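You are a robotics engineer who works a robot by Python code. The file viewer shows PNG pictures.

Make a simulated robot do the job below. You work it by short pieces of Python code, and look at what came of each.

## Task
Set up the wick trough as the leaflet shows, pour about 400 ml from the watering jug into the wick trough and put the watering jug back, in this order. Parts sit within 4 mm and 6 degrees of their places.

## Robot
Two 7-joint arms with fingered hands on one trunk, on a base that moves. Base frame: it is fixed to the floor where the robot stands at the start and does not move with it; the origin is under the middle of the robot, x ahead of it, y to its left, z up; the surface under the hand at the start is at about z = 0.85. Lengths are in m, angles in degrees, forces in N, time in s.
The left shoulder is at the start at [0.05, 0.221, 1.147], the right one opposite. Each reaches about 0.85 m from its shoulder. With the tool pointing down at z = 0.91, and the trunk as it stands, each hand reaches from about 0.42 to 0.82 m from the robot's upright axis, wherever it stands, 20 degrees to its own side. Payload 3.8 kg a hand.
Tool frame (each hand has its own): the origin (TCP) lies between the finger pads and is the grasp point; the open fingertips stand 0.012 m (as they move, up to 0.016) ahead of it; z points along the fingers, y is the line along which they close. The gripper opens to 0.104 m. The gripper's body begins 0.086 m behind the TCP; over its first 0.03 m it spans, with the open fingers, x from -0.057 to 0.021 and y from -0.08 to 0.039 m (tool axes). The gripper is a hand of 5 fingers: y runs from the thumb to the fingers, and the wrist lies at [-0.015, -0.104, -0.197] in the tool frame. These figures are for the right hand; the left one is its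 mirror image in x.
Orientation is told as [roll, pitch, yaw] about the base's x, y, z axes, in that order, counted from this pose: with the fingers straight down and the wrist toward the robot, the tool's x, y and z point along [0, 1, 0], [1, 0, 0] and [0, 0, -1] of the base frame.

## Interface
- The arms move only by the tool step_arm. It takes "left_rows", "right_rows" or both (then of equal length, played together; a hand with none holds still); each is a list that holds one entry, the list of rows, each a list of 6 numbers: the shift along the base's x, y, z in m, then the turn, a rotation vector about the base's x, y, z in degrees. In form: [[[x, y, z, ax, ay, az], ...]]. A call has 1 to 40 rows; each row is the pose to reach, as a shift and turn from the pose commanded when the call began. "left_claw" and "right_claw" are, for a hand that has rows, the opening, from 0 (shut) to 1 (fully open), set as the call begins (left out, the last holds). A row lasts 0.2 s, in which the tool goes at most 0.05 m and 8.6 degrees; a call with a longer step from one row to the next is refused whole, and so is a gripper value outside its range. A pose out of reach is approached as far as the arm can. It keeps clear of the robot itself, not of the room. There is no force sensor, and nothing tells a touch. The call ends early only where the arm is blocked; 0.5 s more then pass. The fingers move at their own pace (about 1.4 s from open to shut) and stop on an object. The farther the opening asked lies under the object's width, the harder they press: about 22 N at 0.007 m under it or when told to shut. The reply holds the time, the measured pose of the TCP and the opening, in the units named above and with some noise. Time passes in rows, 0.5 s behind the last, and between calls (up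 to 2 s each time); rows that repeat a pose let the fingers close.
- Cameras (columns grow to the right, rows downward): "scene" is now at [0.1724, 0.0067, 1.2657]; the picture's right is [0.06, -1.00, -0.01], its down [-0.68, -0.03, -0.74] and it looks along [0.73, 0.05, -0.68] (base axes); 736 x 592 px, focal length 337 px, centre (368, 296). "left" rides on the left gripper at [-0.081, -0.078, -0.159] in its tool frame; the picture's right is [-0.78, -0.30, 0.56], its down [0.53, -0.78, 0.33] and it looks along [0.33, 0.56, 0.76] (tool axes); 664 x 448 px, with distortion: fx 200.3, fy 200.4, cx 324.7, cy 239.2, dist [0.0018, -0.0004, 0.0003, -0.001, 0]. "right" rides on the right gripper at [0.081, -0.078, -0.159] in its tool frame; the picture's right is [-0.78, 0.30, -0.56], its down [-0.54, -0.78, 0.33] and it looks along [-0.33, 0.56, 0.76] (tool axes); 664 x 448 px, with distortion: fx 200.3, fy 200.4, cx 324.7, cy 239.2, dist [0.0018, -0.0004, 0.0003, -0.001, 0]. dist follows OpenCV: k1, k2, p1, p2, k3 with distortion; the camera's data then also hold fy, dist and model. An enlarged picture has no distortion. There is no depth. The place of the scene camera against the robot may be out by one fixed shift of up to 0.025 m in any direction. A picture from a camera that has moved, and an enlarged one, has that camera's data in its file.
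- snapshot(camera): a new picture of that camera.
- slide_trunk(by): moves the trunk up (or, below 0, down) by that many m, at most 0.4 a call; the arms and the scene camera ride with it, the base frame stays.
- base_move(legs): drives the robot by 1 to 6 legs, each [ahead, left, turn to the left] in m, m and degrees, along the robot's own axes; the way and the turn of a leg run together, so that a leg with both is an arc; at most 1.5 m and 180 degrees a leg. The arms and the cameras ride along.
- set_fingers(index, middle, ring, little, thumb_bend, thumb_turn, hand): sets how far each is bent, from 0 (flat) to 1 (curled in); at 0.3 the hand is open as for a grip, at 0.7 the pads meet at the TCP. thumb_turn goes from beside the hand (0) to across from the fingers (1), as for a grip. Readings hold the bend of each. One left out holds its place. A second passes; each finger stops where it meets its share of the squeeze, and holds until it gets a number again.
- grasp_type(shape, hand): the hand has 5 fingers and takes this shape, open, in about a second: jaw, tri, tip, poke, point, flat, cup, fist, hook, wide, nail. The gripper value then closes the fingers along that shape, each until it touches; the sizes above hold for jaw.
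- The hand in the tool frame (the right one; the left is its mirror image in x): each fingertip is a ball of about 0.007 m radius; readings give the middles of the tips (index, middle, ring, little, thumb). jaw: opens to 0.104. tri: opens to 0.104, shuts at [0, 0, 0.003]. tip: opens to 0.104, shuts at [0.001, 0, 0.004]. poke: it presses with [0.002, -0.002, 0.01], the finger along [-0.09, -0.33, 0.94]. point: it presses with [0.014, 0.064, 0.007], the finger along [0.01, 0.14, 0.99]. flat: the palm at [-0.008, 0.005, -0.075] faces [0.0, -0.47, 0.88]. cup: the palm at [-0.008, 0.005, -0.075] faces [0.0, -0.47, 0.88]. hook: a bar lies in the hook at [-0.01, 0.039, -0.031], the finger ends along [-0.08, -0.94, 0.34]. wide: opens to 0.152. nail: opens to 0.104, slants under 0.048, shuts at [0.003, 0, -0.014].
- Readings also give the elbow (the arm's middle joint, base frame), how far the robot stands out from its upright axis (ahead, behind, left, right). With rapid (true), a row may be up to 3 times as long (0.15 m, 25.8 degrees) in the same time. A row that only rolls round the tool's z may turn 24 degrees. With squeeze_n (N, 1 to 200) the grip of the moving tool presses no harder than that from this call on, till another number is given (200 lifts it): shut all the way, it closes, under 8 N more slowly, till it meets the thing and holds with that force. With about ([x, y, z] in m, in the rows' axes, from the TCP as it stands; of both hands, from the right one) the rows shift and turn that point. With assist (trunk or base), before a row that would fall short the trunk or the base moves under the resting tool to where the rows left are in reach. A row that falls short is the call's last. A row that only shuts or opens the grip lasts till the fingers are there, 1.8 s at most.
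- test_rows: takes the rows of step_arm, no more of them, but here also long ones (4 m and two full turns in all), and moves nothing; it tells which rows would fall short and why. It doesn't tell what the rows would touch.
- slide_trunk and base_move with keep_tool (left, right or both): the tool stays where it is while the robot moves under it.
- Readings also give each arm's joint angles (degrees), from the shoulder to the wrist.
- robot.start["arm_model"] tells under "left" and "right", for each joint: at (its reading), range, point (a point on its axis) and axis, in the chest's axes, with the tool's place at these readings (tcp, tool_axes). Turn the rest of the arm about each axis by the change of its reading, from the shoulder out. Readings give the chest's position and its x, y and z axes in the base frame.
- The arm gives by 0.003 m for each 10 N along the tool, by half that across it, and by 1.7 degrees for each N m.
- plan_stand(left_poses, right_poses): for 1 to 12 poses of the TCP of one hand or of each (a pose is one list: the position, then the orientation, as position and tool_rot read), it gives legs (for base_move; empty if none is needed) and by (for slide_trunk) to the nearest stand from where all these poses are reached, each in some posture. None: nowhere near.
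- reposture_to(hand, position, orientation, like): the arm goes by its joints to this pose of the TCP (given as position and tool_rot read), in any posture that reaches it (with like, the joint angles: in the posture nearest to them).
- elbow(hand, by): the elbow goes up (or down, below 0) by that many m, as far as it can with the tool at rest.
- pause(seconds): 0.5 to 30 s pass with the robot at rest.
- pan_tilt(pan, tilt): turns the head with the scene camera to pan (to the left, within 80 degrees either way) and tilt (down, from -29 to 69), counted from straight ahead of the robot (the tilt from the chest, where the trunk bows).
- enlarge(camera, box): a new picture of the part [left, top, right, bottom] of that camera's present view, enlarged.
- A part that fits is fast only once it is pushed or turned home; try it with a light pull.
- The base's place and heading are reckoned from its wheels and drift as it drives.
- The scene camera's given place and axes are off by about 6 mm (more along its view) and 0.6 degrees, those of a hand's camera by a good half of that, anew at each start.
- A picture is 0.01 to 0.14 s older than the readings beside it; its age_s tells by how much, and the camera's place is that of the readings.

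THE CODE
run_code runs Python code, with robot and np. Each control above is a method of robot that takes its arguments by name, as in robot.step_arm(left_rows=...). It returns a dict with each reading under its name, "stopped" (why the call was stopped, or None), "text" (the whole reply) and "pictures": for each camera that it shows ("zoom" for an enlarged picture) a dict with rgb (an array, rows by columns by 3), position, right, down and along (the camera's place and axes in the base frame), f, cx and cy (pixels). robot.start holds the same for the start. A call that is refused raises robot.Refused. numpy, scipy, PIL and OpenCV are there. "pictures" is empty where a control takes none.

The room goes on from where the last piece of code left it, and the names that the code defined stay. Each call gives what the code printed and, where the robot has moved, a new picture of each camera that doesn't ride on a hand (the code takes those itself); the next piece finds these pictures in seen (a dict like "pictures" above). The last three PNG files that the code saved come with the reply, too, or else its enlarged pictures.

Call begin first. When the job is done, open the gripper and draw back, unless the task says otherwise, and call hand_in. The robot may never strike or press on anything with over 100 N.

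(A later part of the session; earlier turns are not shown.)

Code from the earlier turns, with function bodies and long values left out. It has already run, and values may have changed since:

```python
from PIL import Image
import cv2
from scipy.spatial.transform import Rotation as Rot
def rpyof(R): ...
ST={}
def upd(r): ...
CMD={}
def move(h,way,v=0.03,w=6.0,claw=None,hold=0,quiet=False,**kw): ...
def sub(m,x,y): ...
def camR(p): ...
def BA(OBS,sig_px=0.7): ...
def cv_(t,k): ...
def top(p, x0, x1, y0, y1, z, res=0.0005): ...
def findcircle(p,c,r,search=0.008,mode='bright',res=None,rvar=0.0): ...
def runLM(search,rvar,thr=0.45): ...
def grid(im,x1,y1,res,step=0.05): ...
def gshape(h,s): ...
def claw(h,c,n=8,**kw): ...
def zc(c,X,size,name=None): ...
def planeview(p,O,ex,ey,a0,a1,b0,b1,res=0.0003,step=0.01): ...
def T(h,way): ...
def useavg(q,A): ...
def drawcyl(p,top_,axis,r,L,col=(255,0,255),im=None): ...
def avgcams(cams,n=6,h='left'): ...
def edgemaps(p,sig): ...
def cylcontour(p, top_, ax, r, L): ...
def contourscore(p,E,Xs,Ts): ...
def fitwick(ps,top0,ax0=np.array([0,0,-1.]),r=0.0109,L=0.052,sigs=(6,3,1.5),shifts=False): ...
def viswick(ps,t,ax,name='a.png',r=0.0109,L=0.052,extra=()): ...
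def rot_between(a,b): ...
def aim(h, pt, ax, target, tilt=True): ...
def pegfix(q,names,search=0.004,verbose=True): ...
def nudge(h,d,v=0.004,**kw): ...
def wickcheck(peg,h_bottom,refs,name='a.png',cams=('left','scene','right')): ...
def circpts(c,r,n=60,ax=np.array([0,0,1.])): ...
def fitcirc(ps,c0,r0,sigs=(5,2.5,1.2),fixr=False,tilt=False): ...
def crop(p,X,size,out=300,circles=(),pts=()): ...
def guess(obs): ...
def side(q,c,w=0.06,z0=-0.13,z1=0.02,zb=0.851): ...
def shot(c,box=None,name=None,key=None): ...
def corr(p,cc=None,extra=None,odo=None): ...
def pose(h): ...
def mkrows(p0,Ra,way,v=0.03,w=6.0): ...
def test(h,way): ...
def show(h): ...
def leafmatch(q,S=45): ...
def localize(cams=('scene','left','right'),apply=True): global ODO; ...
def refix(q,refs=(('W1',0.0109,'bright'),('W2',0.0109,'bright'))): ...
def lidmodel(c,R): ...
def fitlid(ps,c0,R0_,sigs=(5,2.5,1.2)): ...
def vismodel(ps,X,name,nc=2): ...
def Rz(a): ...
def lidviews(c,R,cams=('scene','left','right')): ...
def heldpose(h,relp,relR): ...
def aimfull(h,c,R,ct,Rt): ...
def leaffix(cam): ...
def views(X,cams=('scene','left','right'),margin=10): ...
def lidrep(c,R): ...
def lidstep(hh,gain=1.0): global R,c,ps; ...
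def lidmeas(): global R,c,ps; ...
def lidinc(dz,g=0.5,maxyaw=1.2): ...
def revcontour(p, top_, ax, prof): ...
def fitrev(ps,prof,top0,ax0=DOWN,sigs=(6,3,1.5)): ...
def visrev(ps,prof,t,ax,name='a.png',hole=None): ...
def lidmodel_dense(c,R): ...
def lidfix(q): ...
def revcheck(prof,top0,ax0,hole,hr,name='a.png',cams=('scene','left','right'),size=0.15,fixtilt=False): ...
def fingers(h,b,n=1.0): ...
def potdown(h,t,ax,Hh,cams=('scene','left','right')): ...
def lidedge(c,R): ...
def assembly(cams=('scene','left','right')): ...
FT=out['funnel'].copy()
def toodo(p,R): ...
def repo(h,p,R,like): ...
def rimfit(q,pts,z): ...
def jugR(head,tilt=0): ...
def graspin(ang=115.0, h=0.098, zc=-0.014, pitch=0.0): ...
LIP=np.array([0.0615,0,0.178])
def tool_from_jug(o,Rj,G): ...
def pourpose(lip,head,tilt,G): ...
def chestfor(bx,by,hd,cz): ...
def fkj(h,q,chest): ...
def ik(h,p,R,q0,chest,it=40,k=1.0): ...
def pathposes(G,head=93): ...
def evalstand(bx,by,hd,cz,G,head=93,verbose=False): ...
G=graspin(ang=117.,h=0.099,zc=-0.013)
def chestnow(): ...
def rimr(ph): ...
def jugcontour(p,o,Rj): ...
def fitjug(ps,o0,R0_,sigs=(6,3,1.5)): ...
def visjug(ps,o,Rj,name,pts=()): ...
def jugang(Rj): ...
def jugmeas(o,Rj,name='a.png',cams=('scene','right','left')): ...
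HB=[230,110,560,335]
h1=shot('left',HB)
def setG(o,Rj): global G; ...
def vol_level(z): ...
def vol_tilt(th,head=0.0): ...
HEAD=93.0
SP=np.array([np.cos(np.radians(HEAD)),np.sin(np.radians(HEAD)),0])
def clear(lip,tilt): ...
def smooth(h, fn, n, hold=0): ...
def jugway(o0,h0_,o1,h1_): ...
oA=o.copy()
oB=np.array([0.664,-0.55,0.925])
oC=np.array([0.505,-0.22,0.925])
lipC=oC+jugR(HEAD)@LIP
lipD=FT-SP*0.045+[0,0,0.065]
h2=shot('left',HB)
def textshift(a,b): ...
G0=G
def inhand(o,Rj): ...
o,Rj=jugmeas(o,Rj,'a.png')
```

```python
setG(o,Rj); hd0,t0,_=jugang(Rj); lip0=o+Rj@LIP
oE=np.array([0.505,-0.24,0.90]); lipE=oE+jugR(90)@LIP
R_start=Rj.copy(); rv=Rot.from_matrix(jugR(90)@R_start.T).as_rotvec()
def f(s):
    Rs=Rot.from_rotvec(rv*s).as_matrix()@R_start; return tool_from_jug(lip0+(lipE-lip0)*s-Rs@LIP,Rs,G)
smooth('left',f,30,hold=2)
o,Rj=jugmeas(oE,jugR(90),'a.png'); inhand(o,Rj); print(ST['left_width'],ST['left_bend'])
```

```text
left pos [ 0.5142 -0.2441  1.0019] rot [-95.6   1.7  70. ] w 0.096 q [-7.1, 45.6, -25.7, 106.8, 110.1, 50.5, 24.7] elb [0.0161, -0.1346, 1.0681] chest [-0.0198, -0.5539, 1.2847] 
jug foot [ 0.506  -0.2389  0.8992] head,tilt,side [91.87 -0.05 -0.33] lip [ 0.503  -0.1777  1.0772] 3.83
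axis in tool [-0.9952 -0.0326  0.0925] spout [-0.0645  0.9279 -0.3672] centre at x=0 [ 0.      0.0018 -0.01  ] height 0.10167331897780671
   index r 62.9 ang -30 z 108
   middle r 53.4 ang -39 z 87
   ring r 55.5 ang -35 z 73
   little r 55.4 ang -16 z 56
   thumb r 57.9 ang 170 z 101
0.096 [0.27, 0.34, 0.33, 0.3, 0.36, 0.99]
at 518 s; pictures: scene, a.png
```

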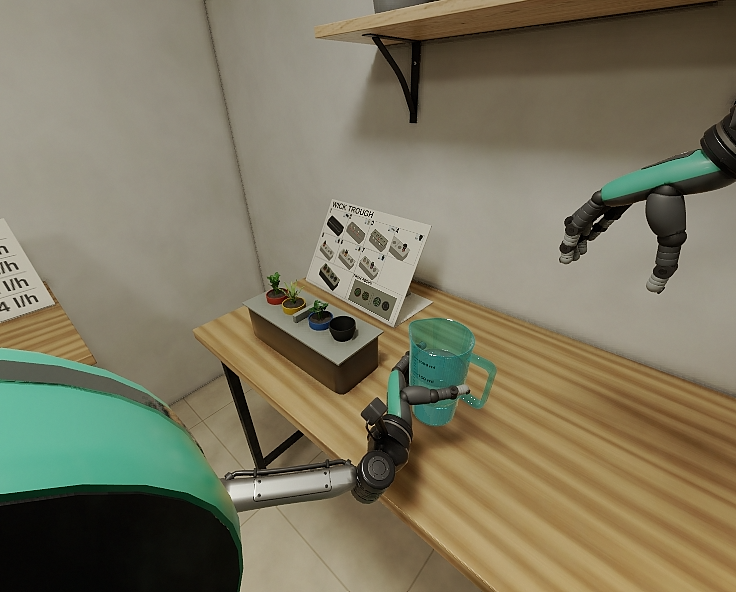

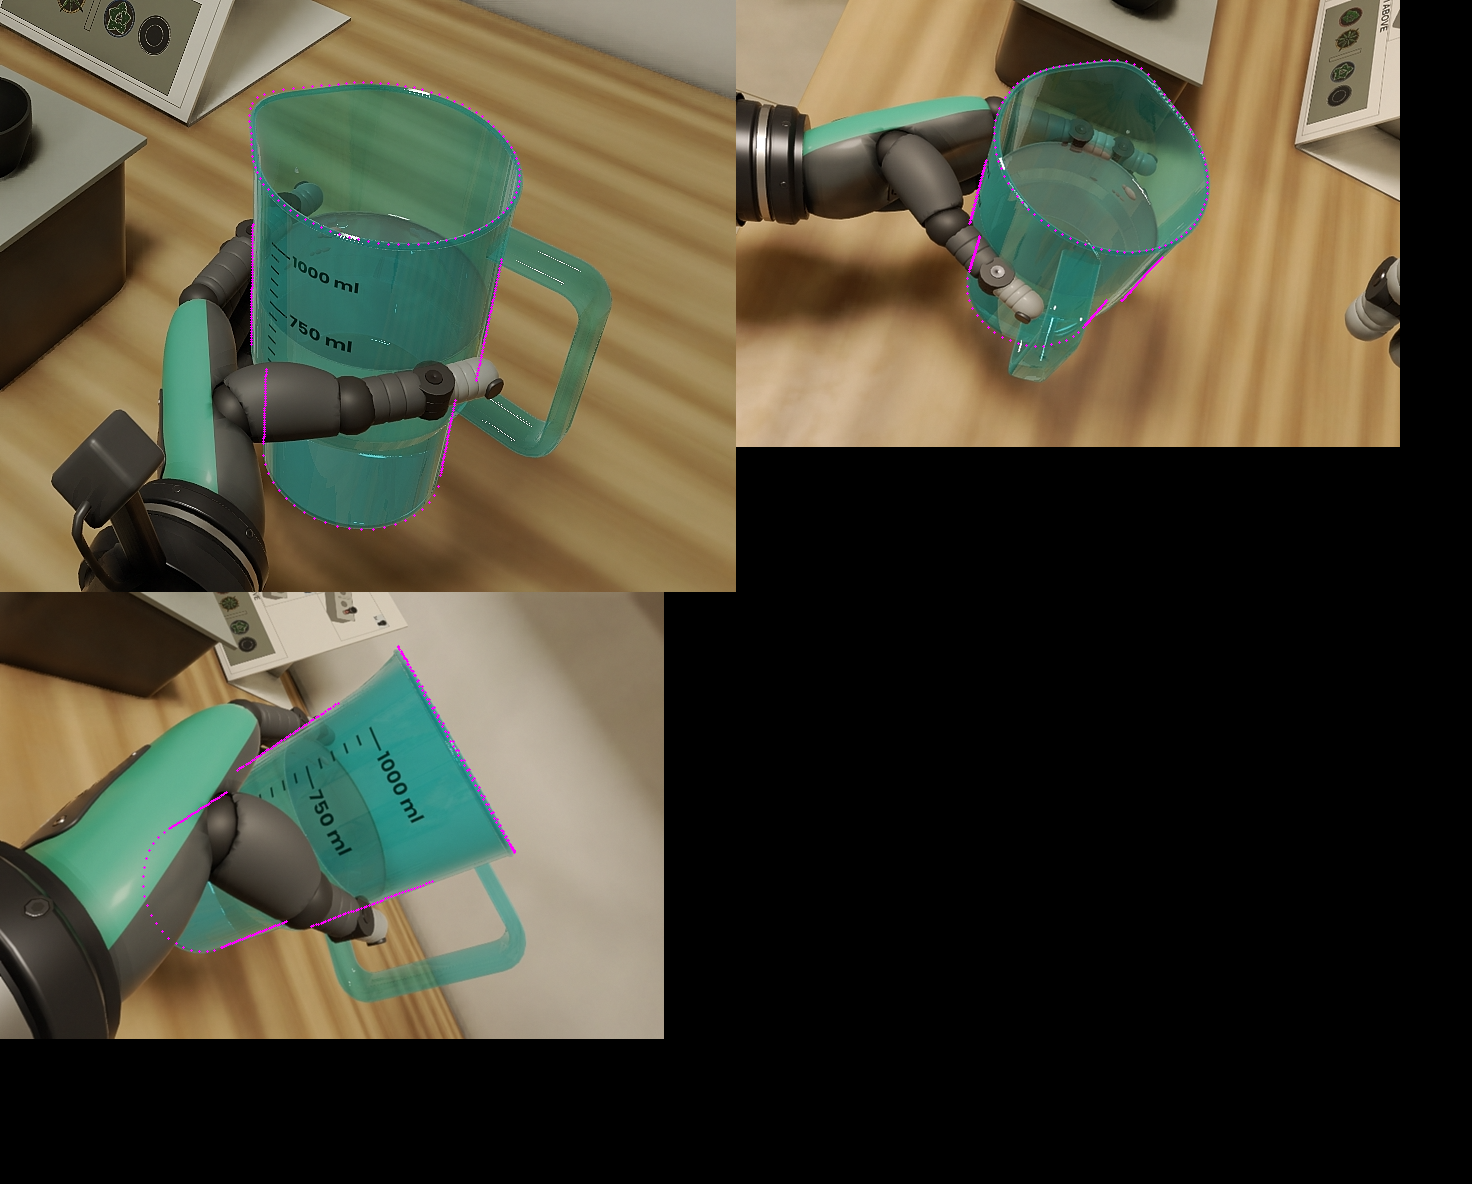

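```python
import inspect
print(ST['text'])
o,Rj=jugmeas(o,Rj,'a.png'); inhand(o,Rj)
shot('scene',None,'b.png'); shot('left',None,'c.png')
```

```text
clock: 518.5
left_position: [0.5131, -0.245, 1.0019]
left_tool_rot: [-95.6, 1.7, 70.0]
left_width: 0.096
left_shape: wide
left_bend: [0.27, 0.34, 0.33, 0.3, 0.36, 0.99]
left_fingertips: [[-0.0073, 0.0638, -0.0002], [0.0143, 0.0533, 0.0043], [0.0279, 0.0566, 0.0005], [0.0434, 0.0584, -0.0196], [0.0036, -0.0547, 0.002]]
left_joint angles: [-7.1, 45.6, -25.7, 106.8, 110.1, 50.5, 24.7]
left_elbow: [0.0161, -0.1346, 1.0681]
right_position: [0.5592, -0.4201, 1.2393]
right_tool_rot: [0.0, 0.3, 75.1]
right_width: 0.0804
right_shape: fingers
right_bend: [0.39, 0.39, 0.38, 0.38, 0.4, 1.0]
right_fingertips: [[0.0058, 0.0473, 0.0041], [-0.011, 0.048, 0.0038], [-0.0274, 0.0489, 0.0007], [-0.0432, 0.0497, -0.0155], [-0.0054, -0.0462, 0.0017]]
right_joint angles: [96.1, -6.8, -58.9, 39.8, 87.1, -80.6, -29.6]
right_elbow: [0.3036, -0.7159, 1.3234]
left joints allow a turn about the tool's z of: [250.0, -50.0]
trunk travel left (down, up): [-0.356, 0.1]
robot x, y, heading: [-0.0015, -0.5527, -0.2]
stands out: [0.624, 0.378, 0.501, 0.358]
chest position: [-0.0198, -0.5539, 1.2847]
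chest axes: [[0.9996, -0.0031, -0.0291], [0.0031, 1.0, -0.0005], [0.0291, 0.0004, 0.9996]]
head pan, tilt: [44.9, 30.0]
jug foot [ 0.506  -0.2388  0.8992] head,tilt,side [94.62 -0.09 -0.31] lip [ 0.5001 -0.1779  1.0773] 3.82
axis in tool [-0.9951 -0.0334  0.0933] spout [-0.0691  0.9089 -0.4111] centre at x=0 [ 0.      0.0018 -0.01  ] height 0.10167299282237152
   index r 62.9 ang -33 z 108
   middle r 53.3 ang -42 z 87
   ring r 55.4 ang -38 z 73
   little r 55.3 ang -19 z 56
   thumb r 57.9 ang 168 z 101
at 518 s; pictures: a.png, b.png, c.png
```

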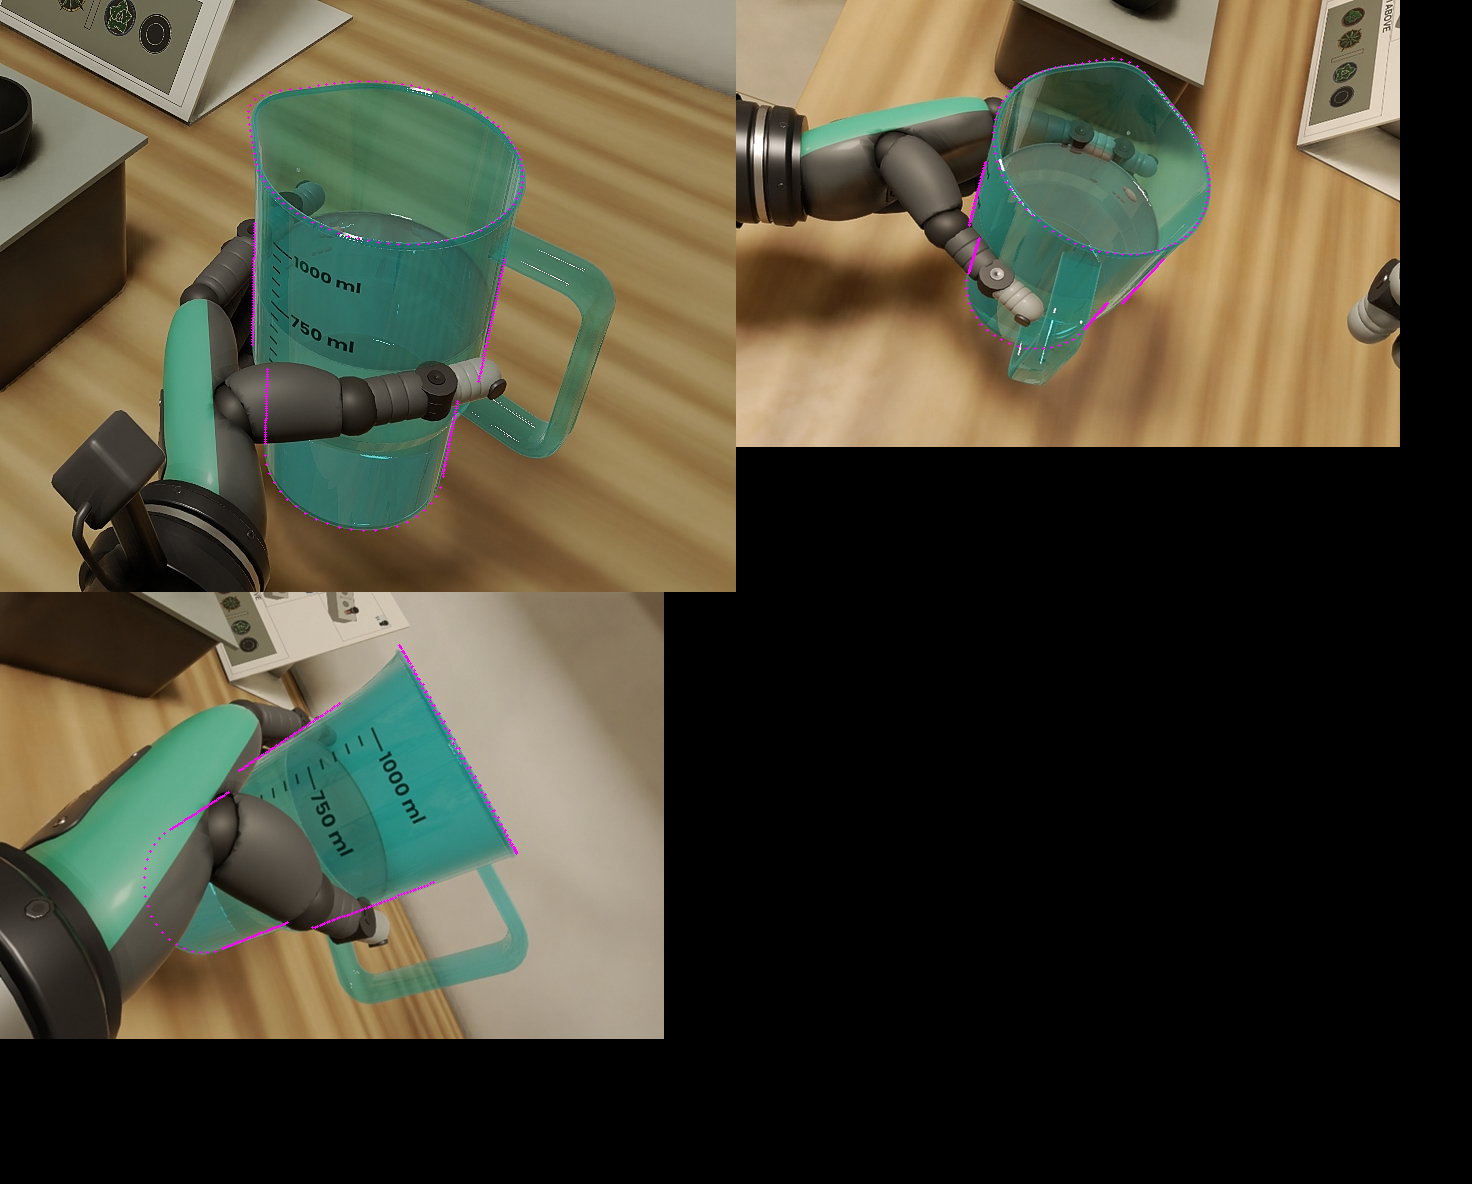

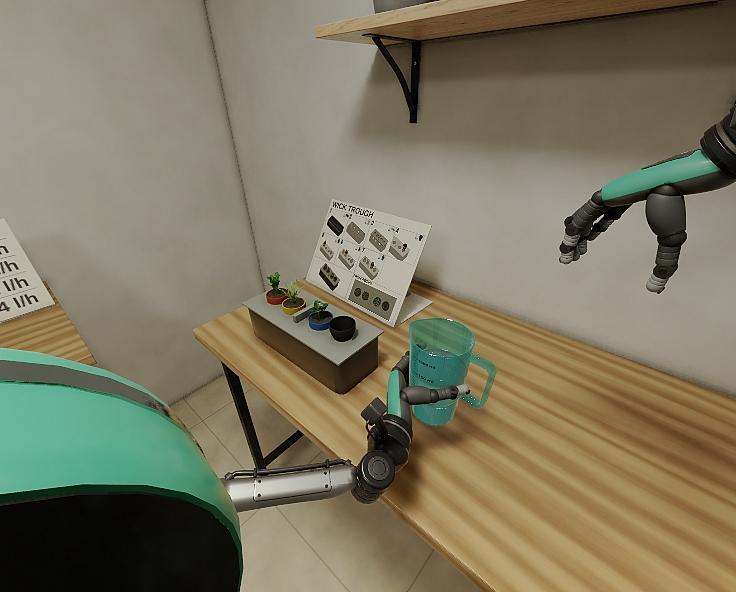

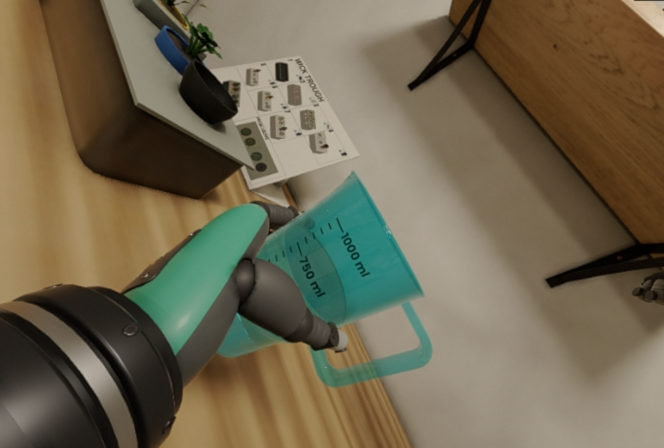

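```python
nudge('left',[0,0,-0.030],v=0.006,hold=2)
nudge('left',[0,0,-0.015],v=0.003,hold=3)
o2=o+[0,0,-0.045]
o,Rj=jugmeas(o2,Rj,'a.png'); inhand(o,Rj)
ref=shot('left',HB)
```

```text
left pos [ 0.5149 -0.2454  0.9728] rot [-95.6   1.7  70. ] w 0.0961 q [-5.4, 43.5, -28.7, 100.9, 105.1, 50.7, 30.0] elb [0.0196, -0.1437, 1.0631] chest [-0.0198, -0.5539, 1.2847] 
left pos [ 0.5138 -0.2459  0.9573] rot [-95.6   1.7  70. ] w 0.103 q [-4.8, 42.2, -29.8, 97.8, 102.3, 50.7, 32.7] elb [0.0206, -0.1477, 1.0594] chest [-0.0198, -0.5538, 1.2847] 
jug foot [ 0.502  -0.2377  0.8539] head,tilt,side [95.03 -1.95  1.93] lip [ 0.5032 -0.182   1.0338] 3.42
axis in tool [-0.9888 -0.0463  0.142 ] spout [-0.1017  0.905  -0.4131] centre at x=0 [ 0.      0.002  -0.0093] height 0.10255981501685989
   index r 64.4 ang -32 z 109
   middle r 52.1 ang -42 z 90
   ring r 53.5 ang -40 z 74
   little r 54.4 ang -21 z 56
   thumb r 61.7 ang 165 z 103
at 522 s; pictures: scene, a.png
```

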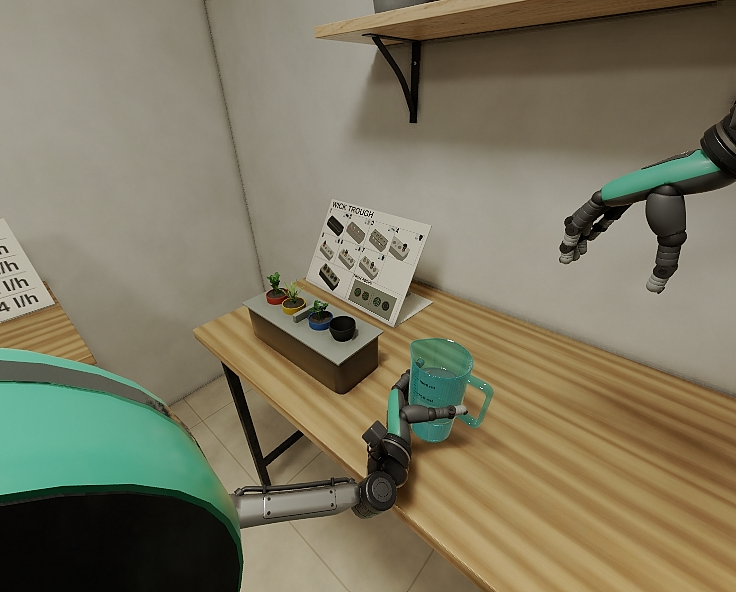

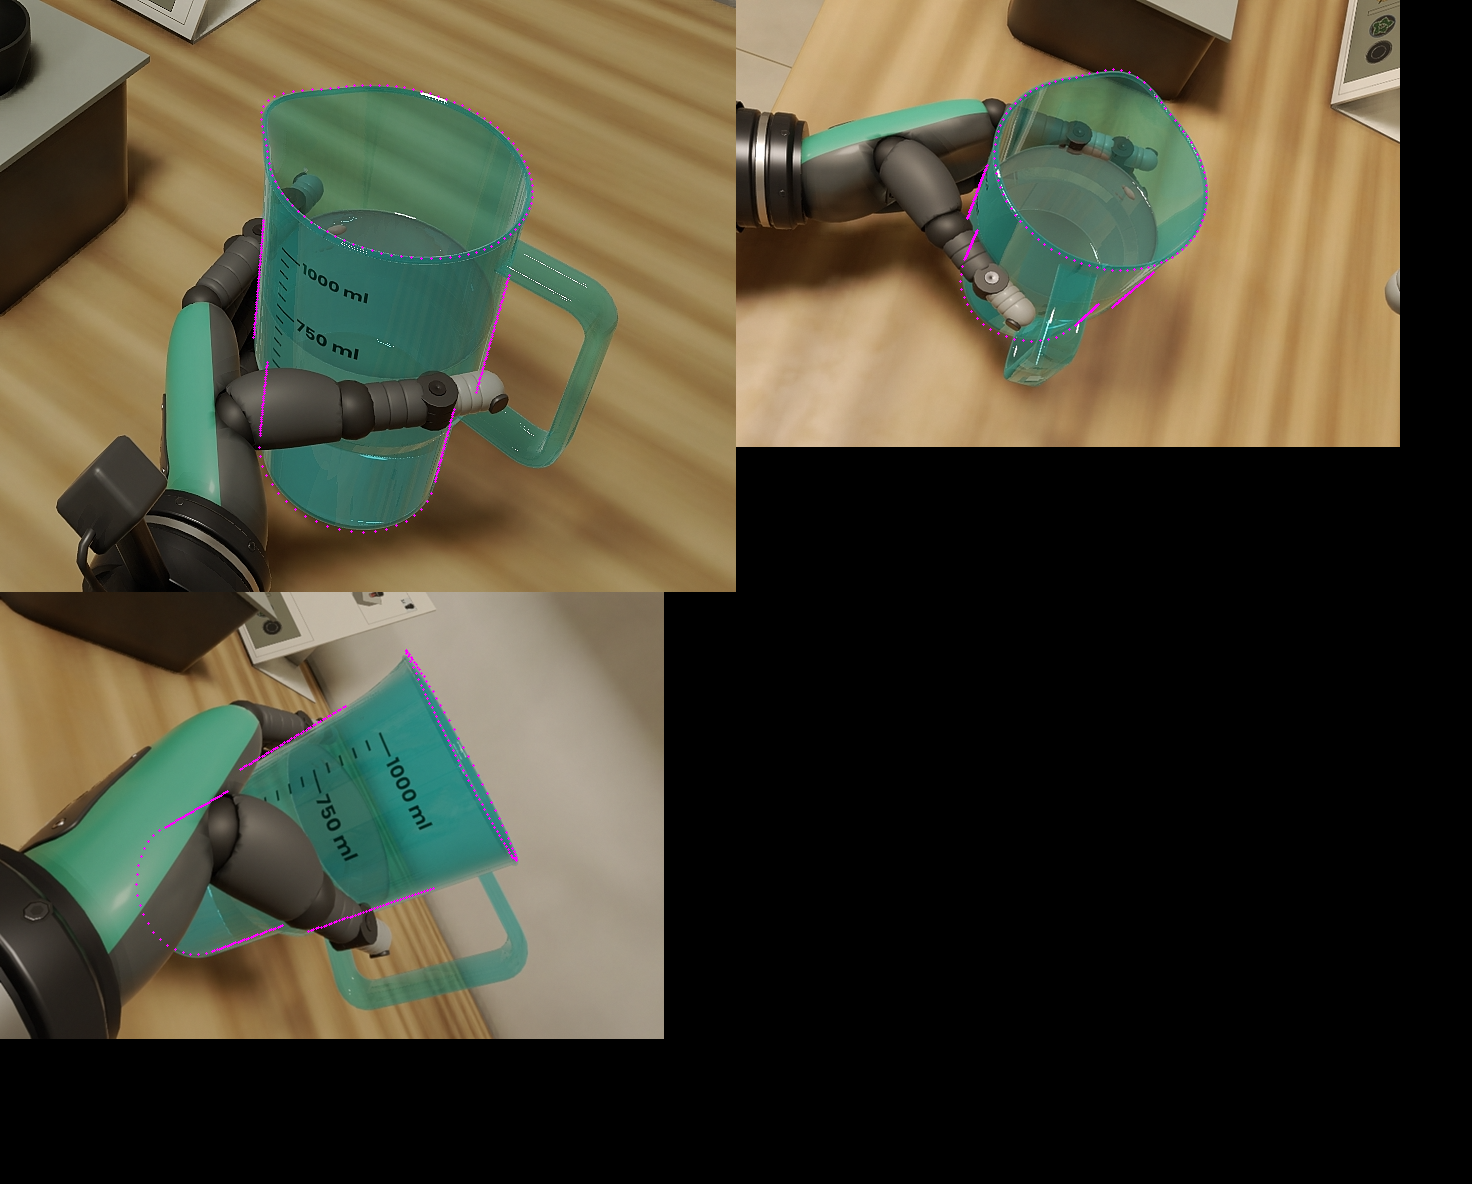

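```python
nudge('left',[0,0,-0.0028],v=0.001,hold=3)
print(ST['left_bend'])
r=upd(robot.set_fingers(hand='left',index=0.22,middle=0.26,ring=0.26,little=0.24,thumb_bend=0.27)); print(r['stopped'],ST['left_bend'],ST['left_fingertips'])
r=upd(robot.set_fingers(hand='left',index=0.17,middle=0.17,ring=0.17,little=0.17,thumb_bend=0.2)); print(r['stopped'],ST['left_bend'],ST['left_fingertips'])
upd(robot.pause(seconds=1.5)); show('left')
o,Rj=jugmeas(np.array([0.503,-0.238,0.851]),jugR(94),'a.png'); inhand(o,Rj)
```

```text
left pos [ 0.515  -0.2439  0.9563] rot [-95.6   1.6  70. ] w 0.1029 q [-4.6, 42.0, -29.9, 97.3, 101.9, 50.8, 33.1] elb [0.0232, -0.1497, 1.0593] chest [-0.0202, -0.5539, 1.2847] 
[0.25, 0.34, 0.34, 0.3, 0.27, 0.99]
None [0.25, 0.26, 0.27, 0.26, 0.17, 0.96] [[-0.0065, 0.0645, 0.0001], [0.013, 0.0656, 0.0035], [0.0284, 0.0641, -0.0006], [0.0451, 0.0607, -0.0222], [-0.0022, -0.0634, -0.0007]]
None [0.17, 0.17, 0.17, 0.18, 0.27, 0.97] [[-0.0073, 0.0767, -0.0058], [0.0115, 0.0805, -0.0011], [0.0292, 0.0771, -0.0074], [0.0472, 0.0658, -0.0255], [0.0004, -0.0684, -0.0012]]
left pos [ 0.5135 -0.2448  0.9544] rot [-95.5   1.6  70. ] w 0.1294 q [-4.5, 41.9, -29.9, 97.1, 102.0, 50.6, 33.0] elb [0.0212, -0.1483, 1.053] chest [-0.0203, -0.5533, 1.2847] 
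jug foot [ 0.5077 -0.2414  0.8519] head,tilt,side [93.08 -0.1  -0.32] lip [ 0.5034 -0.1803  1.03  ] 3.55
axis in tool [-0.9953 -0.0317  0.0913] spout [-0.0647  0.9199 -0.3868] centre at x=0 [ 0.      0.0009 -0.0071] height 0.10180377344259522
   index r 74.7 ang -24 z 108
   middle r 79.5 ang -28 z 88
   ring r 75.3 ang -25 z 70
   little r 64.9 ang -11 z 51
   thumb r 69.5 ang 162 z 104
at 527 s; pictures: scene, a.png
```

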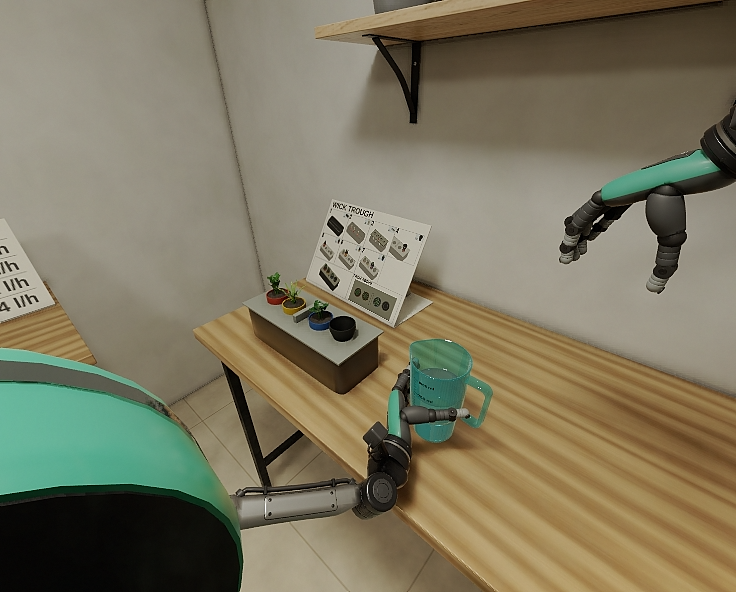

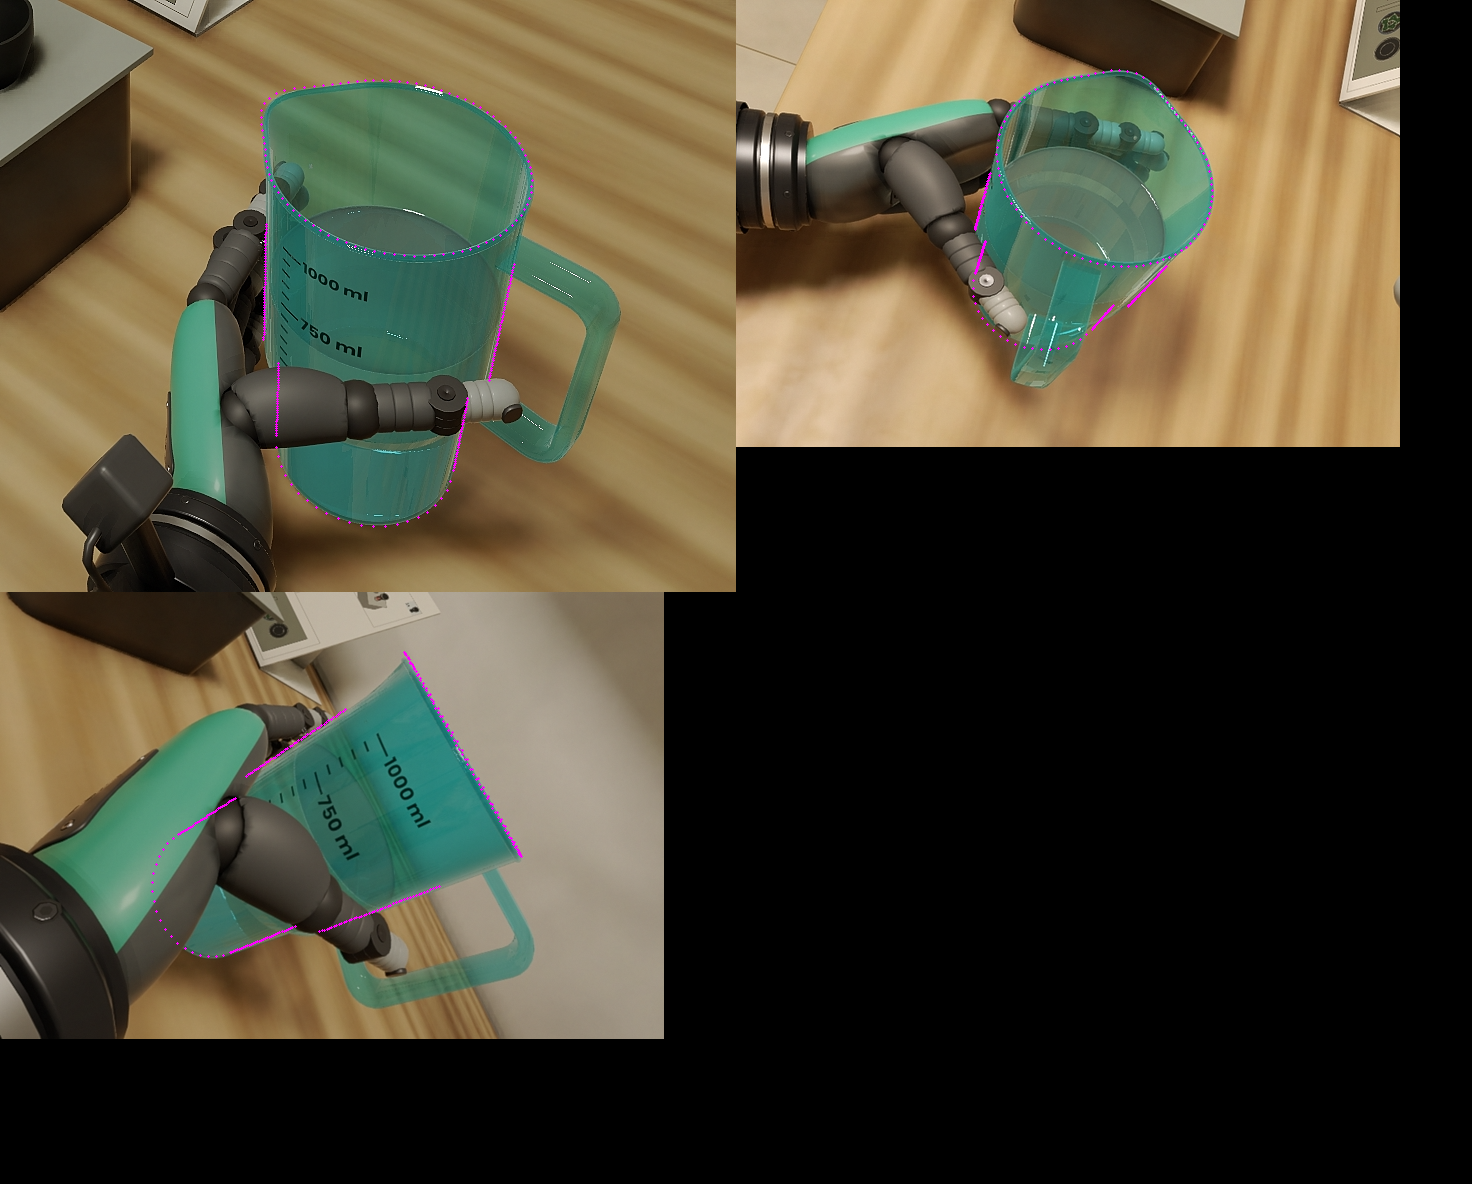

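```python
r=upd(robot.set_fingers(hand='left',index=0.15,middle=0.15,ring=0.15,little=0.15,thumb_bend=0.15)); print(r['stopped'],ST['left_bend'],ST['left_fingertips'])
p,R_=CMD['left']; zt=R_[:,2].copy(); zt[2]=0; zt/=np.linalg.norm(zt)
nudge('left',zt*0.007,v=0.0015,hold=3)
o1,Rj1=jugmeas(o,Rj,'a.png'); inhand(o1,Rj1); print(ST['left_bend'])
```

```text
None [0.14, 0.15, 0.15, 0.14, 0.15, 0.99] [[-0.0083, 0.0793, -0.0076], [0.0115, 0.0845, -0.0042], [0.0298, 0.0797, -0.0089], [0.0478, 0.0674, -0.0269], [-0.0002, -0.0723, -0.0036]]
left pos [ 0.5219 -0.2485  0.9557] rot [-95.5   1.6  70. ] w 0.1364 q [-3.3, 41.0, -30.1, 96.2, 102.1, 50.0, 32.5] elb [0.0283, -0.1516, 1.0544] chest [-0.0204, -0.5534, 1.2847] 
jug foot [ 0.5081 -0.2412  0.8509] head,tilt,side [94.36  0.01 -0.34] lip [ 0.5024 -0.18    1.0289] 3.61
axis in tool [-0.9955 -0.0303  0.0903] spout [-0.0647  0.911  -0.4073] centre at x=0 [ 0.      0.0019 -0.0161] height 0.10323089860740502
   index r 78.0 ang -30 z 110
   middle r 83.2 ang -33 z 90
   ring r 77.5 ang -32 z 72
   little r 64.3 ang -19 z 53
   thumb r 75.3 ang 165 z 107
[0.14, 0.15, 0.15, 0.14, 0.15, 1.0]
at 530 s; pictures: scene, a.png
```

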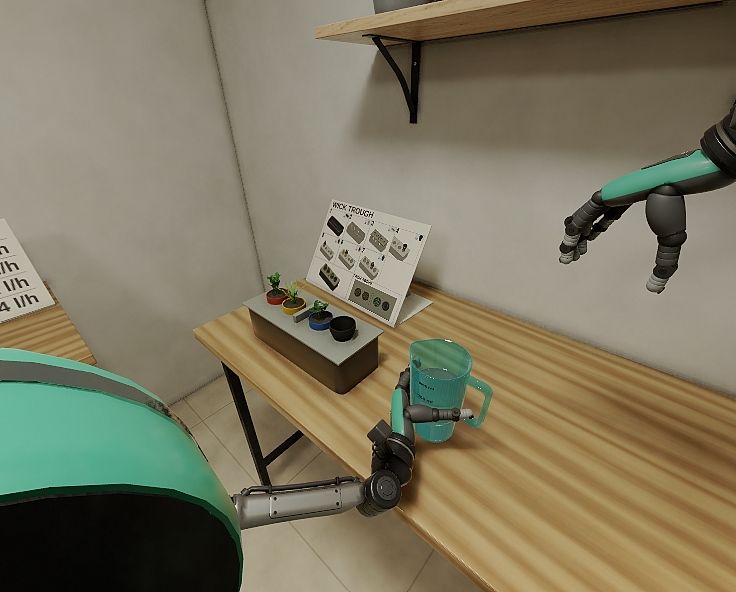

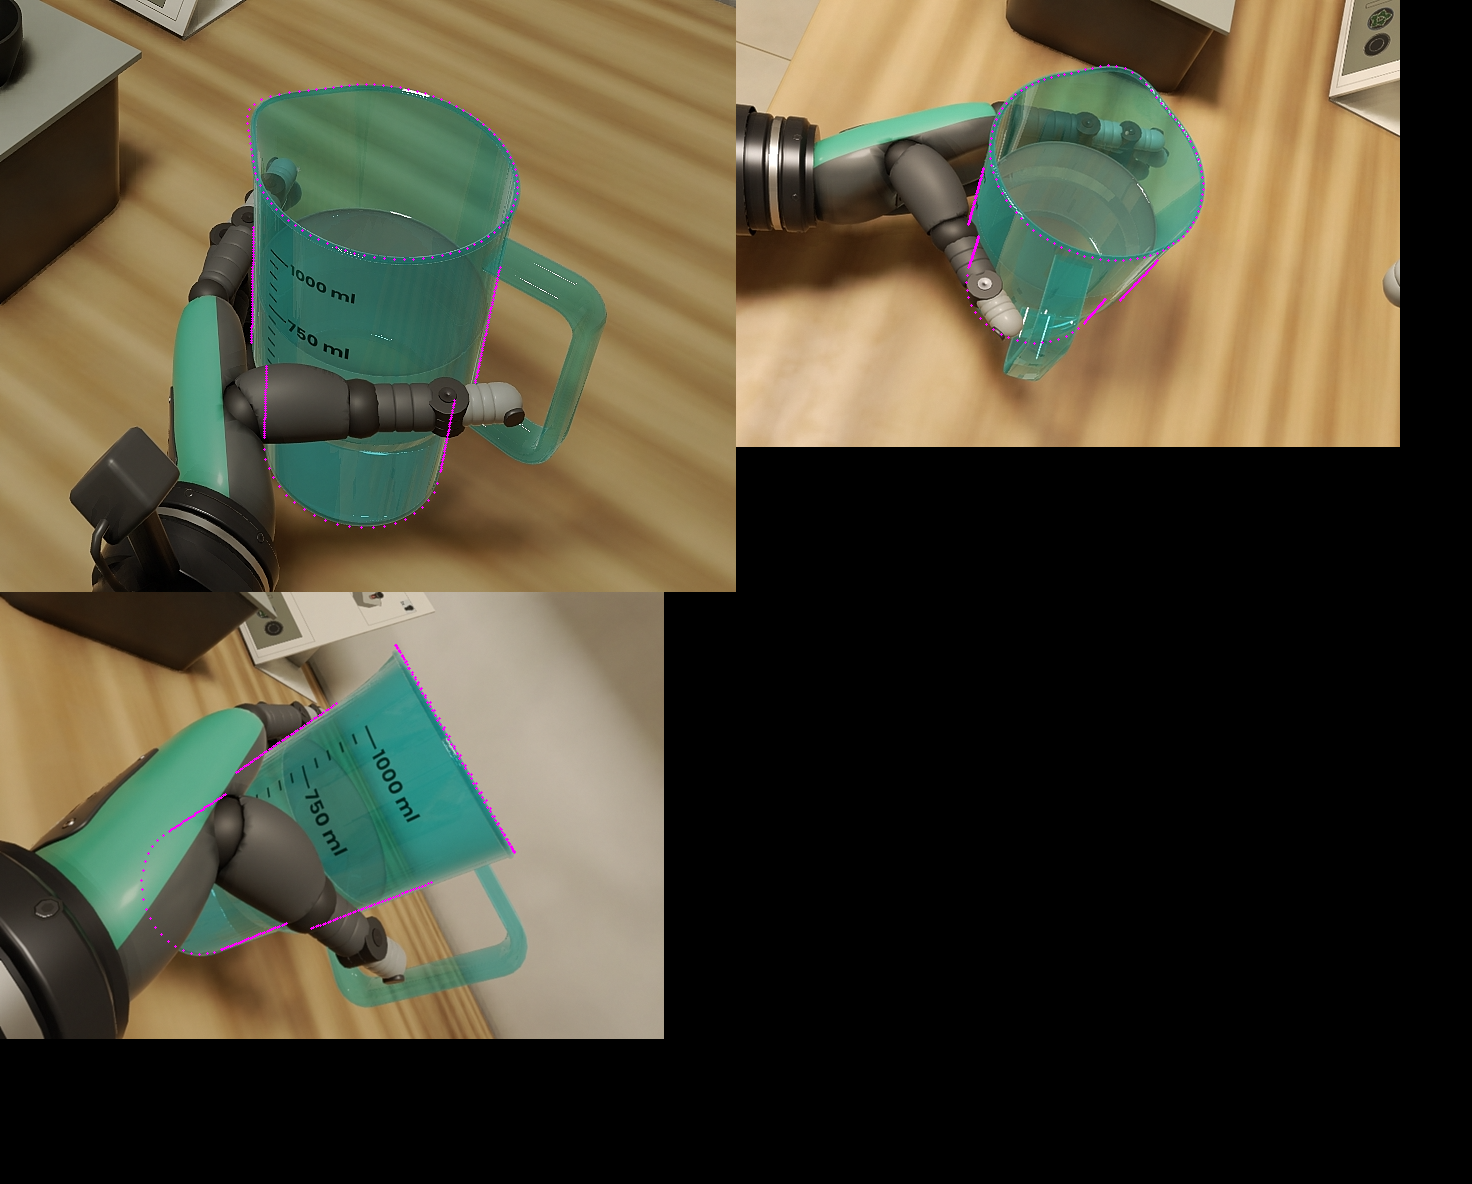

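```python
o,Rj=o1,Rj1
r=upd(robot.set_fingers(hand='left',index=0.22,middle=0.25,ring=0.25,little=0.23,thumb_bend=0.2)); print(r['stopped'],ST['left_bend'],ST['left_fingertips'])
r=upd(robot.set_fingers(hand='left',index=0.65,middle=0.65,ring=0.65,little=0.65,thumb_bend=0.65)); print(r['stopped'],ST['left_bend'],ST['left_fingertips'])
for i in range(6):
    upd(robot.pause(seconds=0.6)); print(ST['left_width'],ST['left_bend'],ST['left_fingertips'])
show('left')
o1,Rj1=jugmeas(o,Rj,'a.png'); inhand(o1,Rj1)
```

```text
None [0.21, 0.25, 0.25, 0.23, 0.18, 1.0] [[-0.0079, 0.0697, -0.002], [0.0116, 0.0682, 0.0033], [0.0281, 0.0673, -0.0025], [0.0453, 0.0619, -0.0219], [0.0046, -0.0658, -0.0006]]
None [0.26, 0.39, 0.39, 0.43, 0.25, 0.98] [[-0.0044, 0.0626, 0.0009], [0.014, 0.0472, 0.006], [0.0337, 0.0451, 0.0029], [0.0501, 0.0431, -0.0129], [0.0037, -0.0681, -0.0022]]
0.1174 [0.26, 0.39, 0.39, 0.43, 0.24, 0.98] [[-0.0044, 0.0626, 0.0009], [0.014, 0.0472, 0.006], [0.0337, 0.0451, 0.0029], [0.0515, 0.0426, -0.0137], [0.0031, -0.0688, -0.0019]]
0.1174 [0.26, 0.39, 0.39, 0.43, 0.24, 0.98] [[-0.0044, 0.0626, 0.0009], [0.014, 0.0472, 0.006], [0.0337, 0.0451, 0.0029], [0.0515, 0.0426, -0.0137], [0.0031, -0.0688, -0.0019]]
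0.1174 [0.26, 0.39, 0.39, 0.43, 0.24, 0.98] [[-0.0044, 0.0626, 0.0009], [0.014, 0.0472, 0.006], [0.0337, 0.0451, 0.0029], [0.0515, 0.0426, -0.0137], [0.0031, -0.0688, -0.0019]]
0.1174 [0.26, 0.39, 0.39, 0.43, 0.24, 0.98] [[-0.0044, 0.0626, 0.0009], [0.014, 0.0472, 0.006], [0.0337, 0.0451, 0.0029], [0.0515, 0.0426, -0.0137], [0.0031, -0.0688, -0.0019]]
0.1173 [0.26, 0.39, 0.39, 0.43, 0.24, 0.98] [[-0.0044, 0.0626, 0.0009], [0.014, 0.0472, 0.006], [0.0337, 0.0451, 0.0029], [0.0515, 0.0426, -0.0137], [0.0031, -0.0688, -0.0019]]
0.1173 [0.26, 0.39, 0.39, 0.43, 0.24, 0.98] [[-0.0044, 0.0626, 0.0009], [0.014, 0.0472, 0.006], [0.0337, 0.0451, 0.0029], [0.0515, 0.0426, -0.0137], [0.0031, -0.0688, -0.0019]]
left pos [ 0.5223 -0.247   0.9565] rot [-95.4   0.5  70.2] w 0.1173 q [-3.0, 41.0, -30.2, 95.7, 101.3, 50.3, 32.4] elb [0.0281, -0.1514, 1.0522] chest [-0.0206, -0.553, 1.2852] 
jug foot [ 0.509  -0.249   0.8529] head,tilt,side [91.56  1.21  0.41] lip [ 0.5084 -0.1837  1.0295] 3.42
axis in tool [-0.9956  0.0135  0.093 ] spout [-0.0213  0.9315 -0.363 ] centre at x=0 [ 0.     -0.0041 -0.0121] height 0.10254357333791991
   index r 67.8 ang -32 z 109
   middle r 54.9 ang -42 z 91
   ring r 52.8 ang -41 z 71
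   little r 47.5 ang -25 z 52
   thumb r 65.5 ang 168 z 100
at 537 s; pictures: scene, a.png
```

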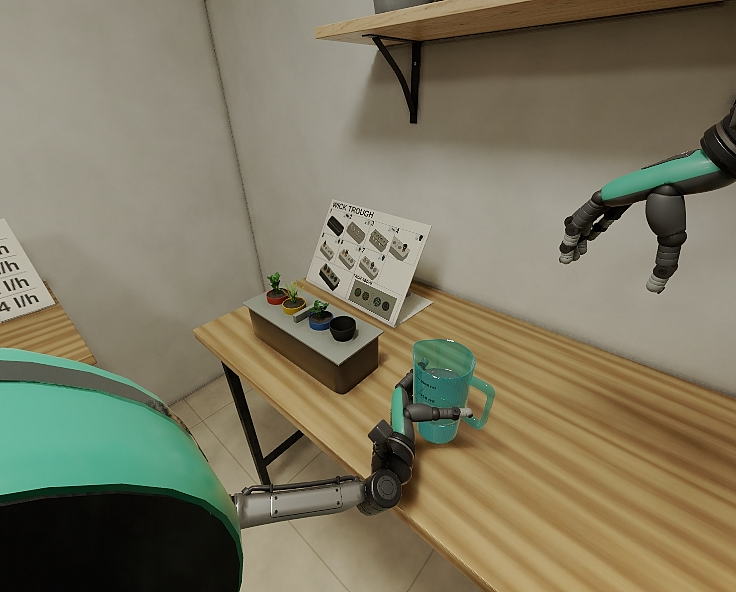

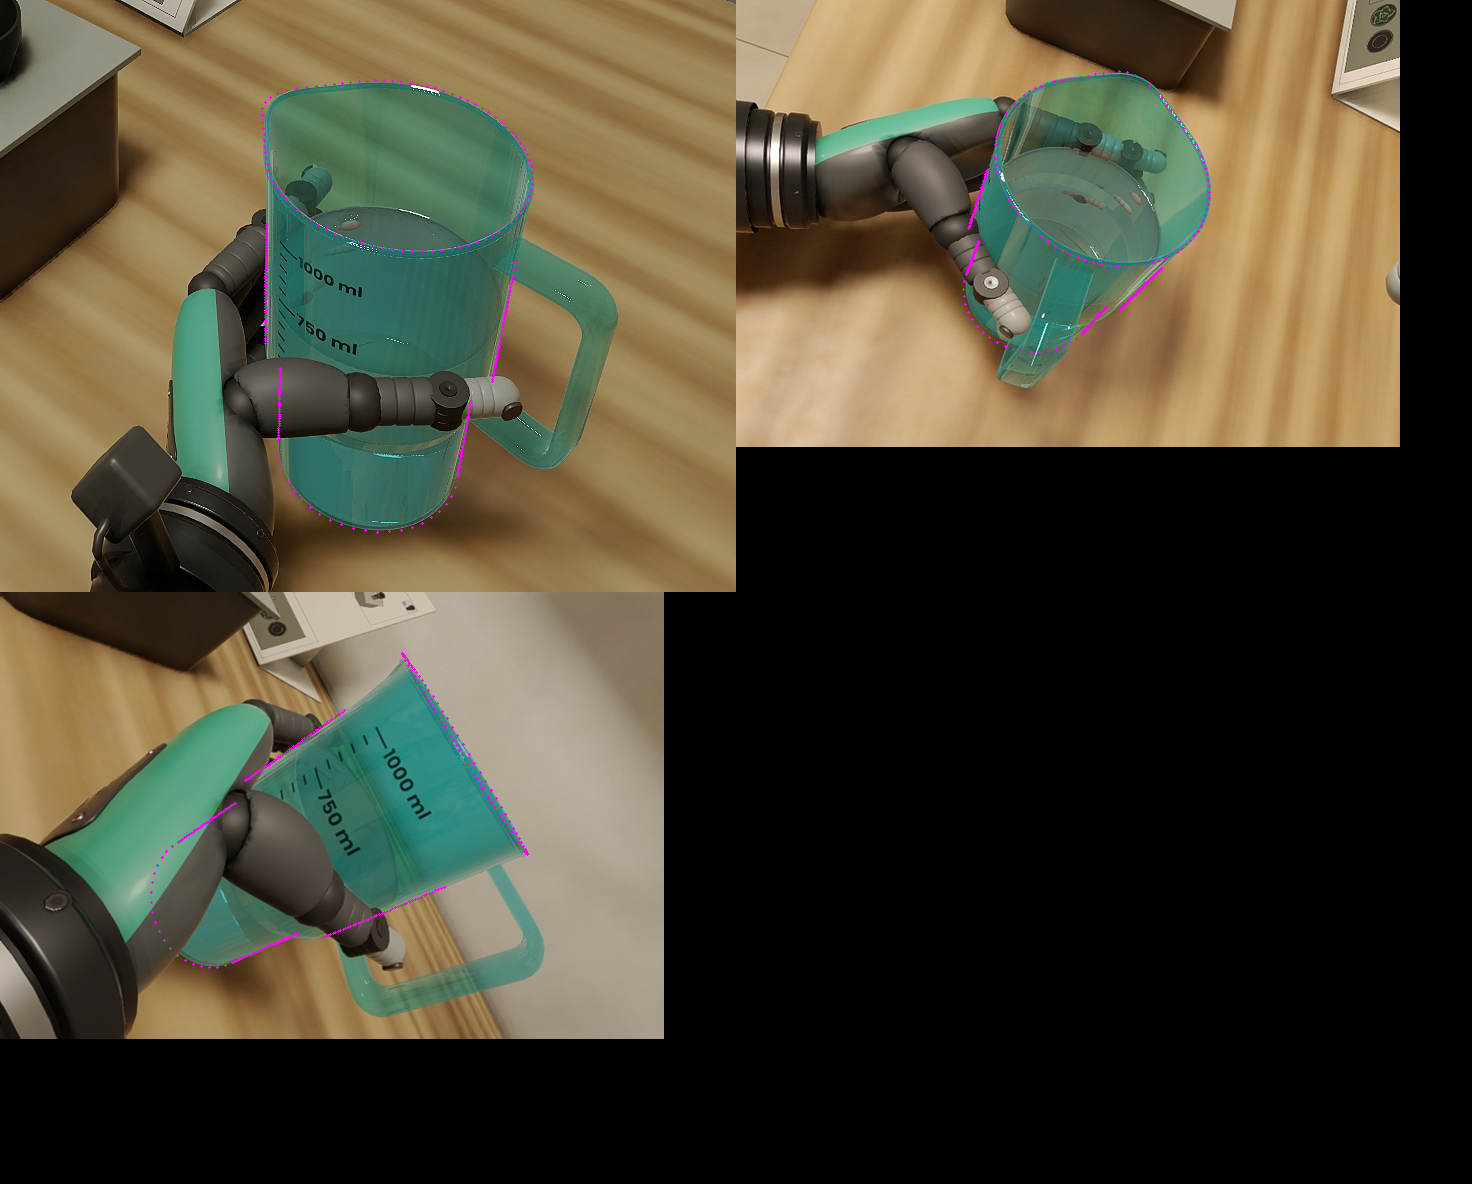

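```python
o,Rj=o1,Rj1
r=upd(robot.set_fingers(hand='left',index=0.7,thumb_bend=0.7)); print(r['stopped'],ST['left_bend'],ST['left_fingertips'])
print(r['text'][:300])
for i in range(2):
    upd(robot.pause(seconds=0.6)); print(ST['left_width'],ST['left_bend'],ST['left_fingertips'])
p,R_=pose('left'); X=p+R_@np.array([-0.004,0.055,-0.025])
zc('right',X,0.12,'b.png'); zc('scene',X,0.12,'c.png')
o1,Rj1=jugmeas(o,Rj,'a.png'); inhand(o1,Rj1)
```

```text
None [0.25, 0.38, 0.39, 0.43, 0.03, 0.94] [[-0.0055, 0.065, 0.0002], [0.0137, 0.0479, 0.0064], [0.0347, 0.0463, 0.0029], [0.0515, 0.0426, -0.0137], [0.0018, -0.0702, -0.0043]]
clock: 537.4
left_position: [0.5213, -0.2478, 0.9565]
left_tool_rot: [-95.5, 0.5, 70.2]
left_width: 0.1215
left_shape: fingers
left_bend: [0.25, 0.38, 0.39, 0.43, 0.03, 0.94]
left_fingertips: [[-0.0055, 0.065, 0.0002], [0.0137, 0.0479, 0.0064], [0.0347, 0.0463, 0.0029], [0.0515, 0.0426, -0.0137], [0
0.116 [0.26, 0.39, 0.39, 0.44, 0.28, 0.97] [[-0.0057, 0.0641, 0.0011], [0.0143, 0.0473, 0.0055], [0.0338, 0.0452, 0.0026], [0.0515, 0.0426, -0.0137], [0.0015, -0.0671, -0.001]]
0.1147 [0.26, 0.39, 0.39, 0.43, 0.35, 0.97] [[-0.0057, 0.0641, 0.0011], [0.0143, 0.0473, 0.0055], [0.0339, 0.046, 0.0046], [0.0515, 0.0426, -0.0137], [0.0012, -0.0662, -0.0018]]
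jug foot [ 0.5071 -0.2515  0.854 ] head,tilt,side [89.63  2.46  1.02] lip [ 0.5107 -0.1825  1.0292] 3.45
axis in tool [-0.9947  0.0359  0.0966] spout [ 0.0018  0.9431 -0.3324] centre at x=0 [ 0.     -0.0044 -0.0125] height 0.10163441781712575
   index r 69.4 ang -30 z 111
   middle r 55.5 ang -40 z 91
   ring r 55.3 ang -41 z 71
   little r 48.9 ang -24 z 52
   thumb r 62.7 ang 171 z 99
at 539 s; pictures: scene, b.png, c.png, a.png
```

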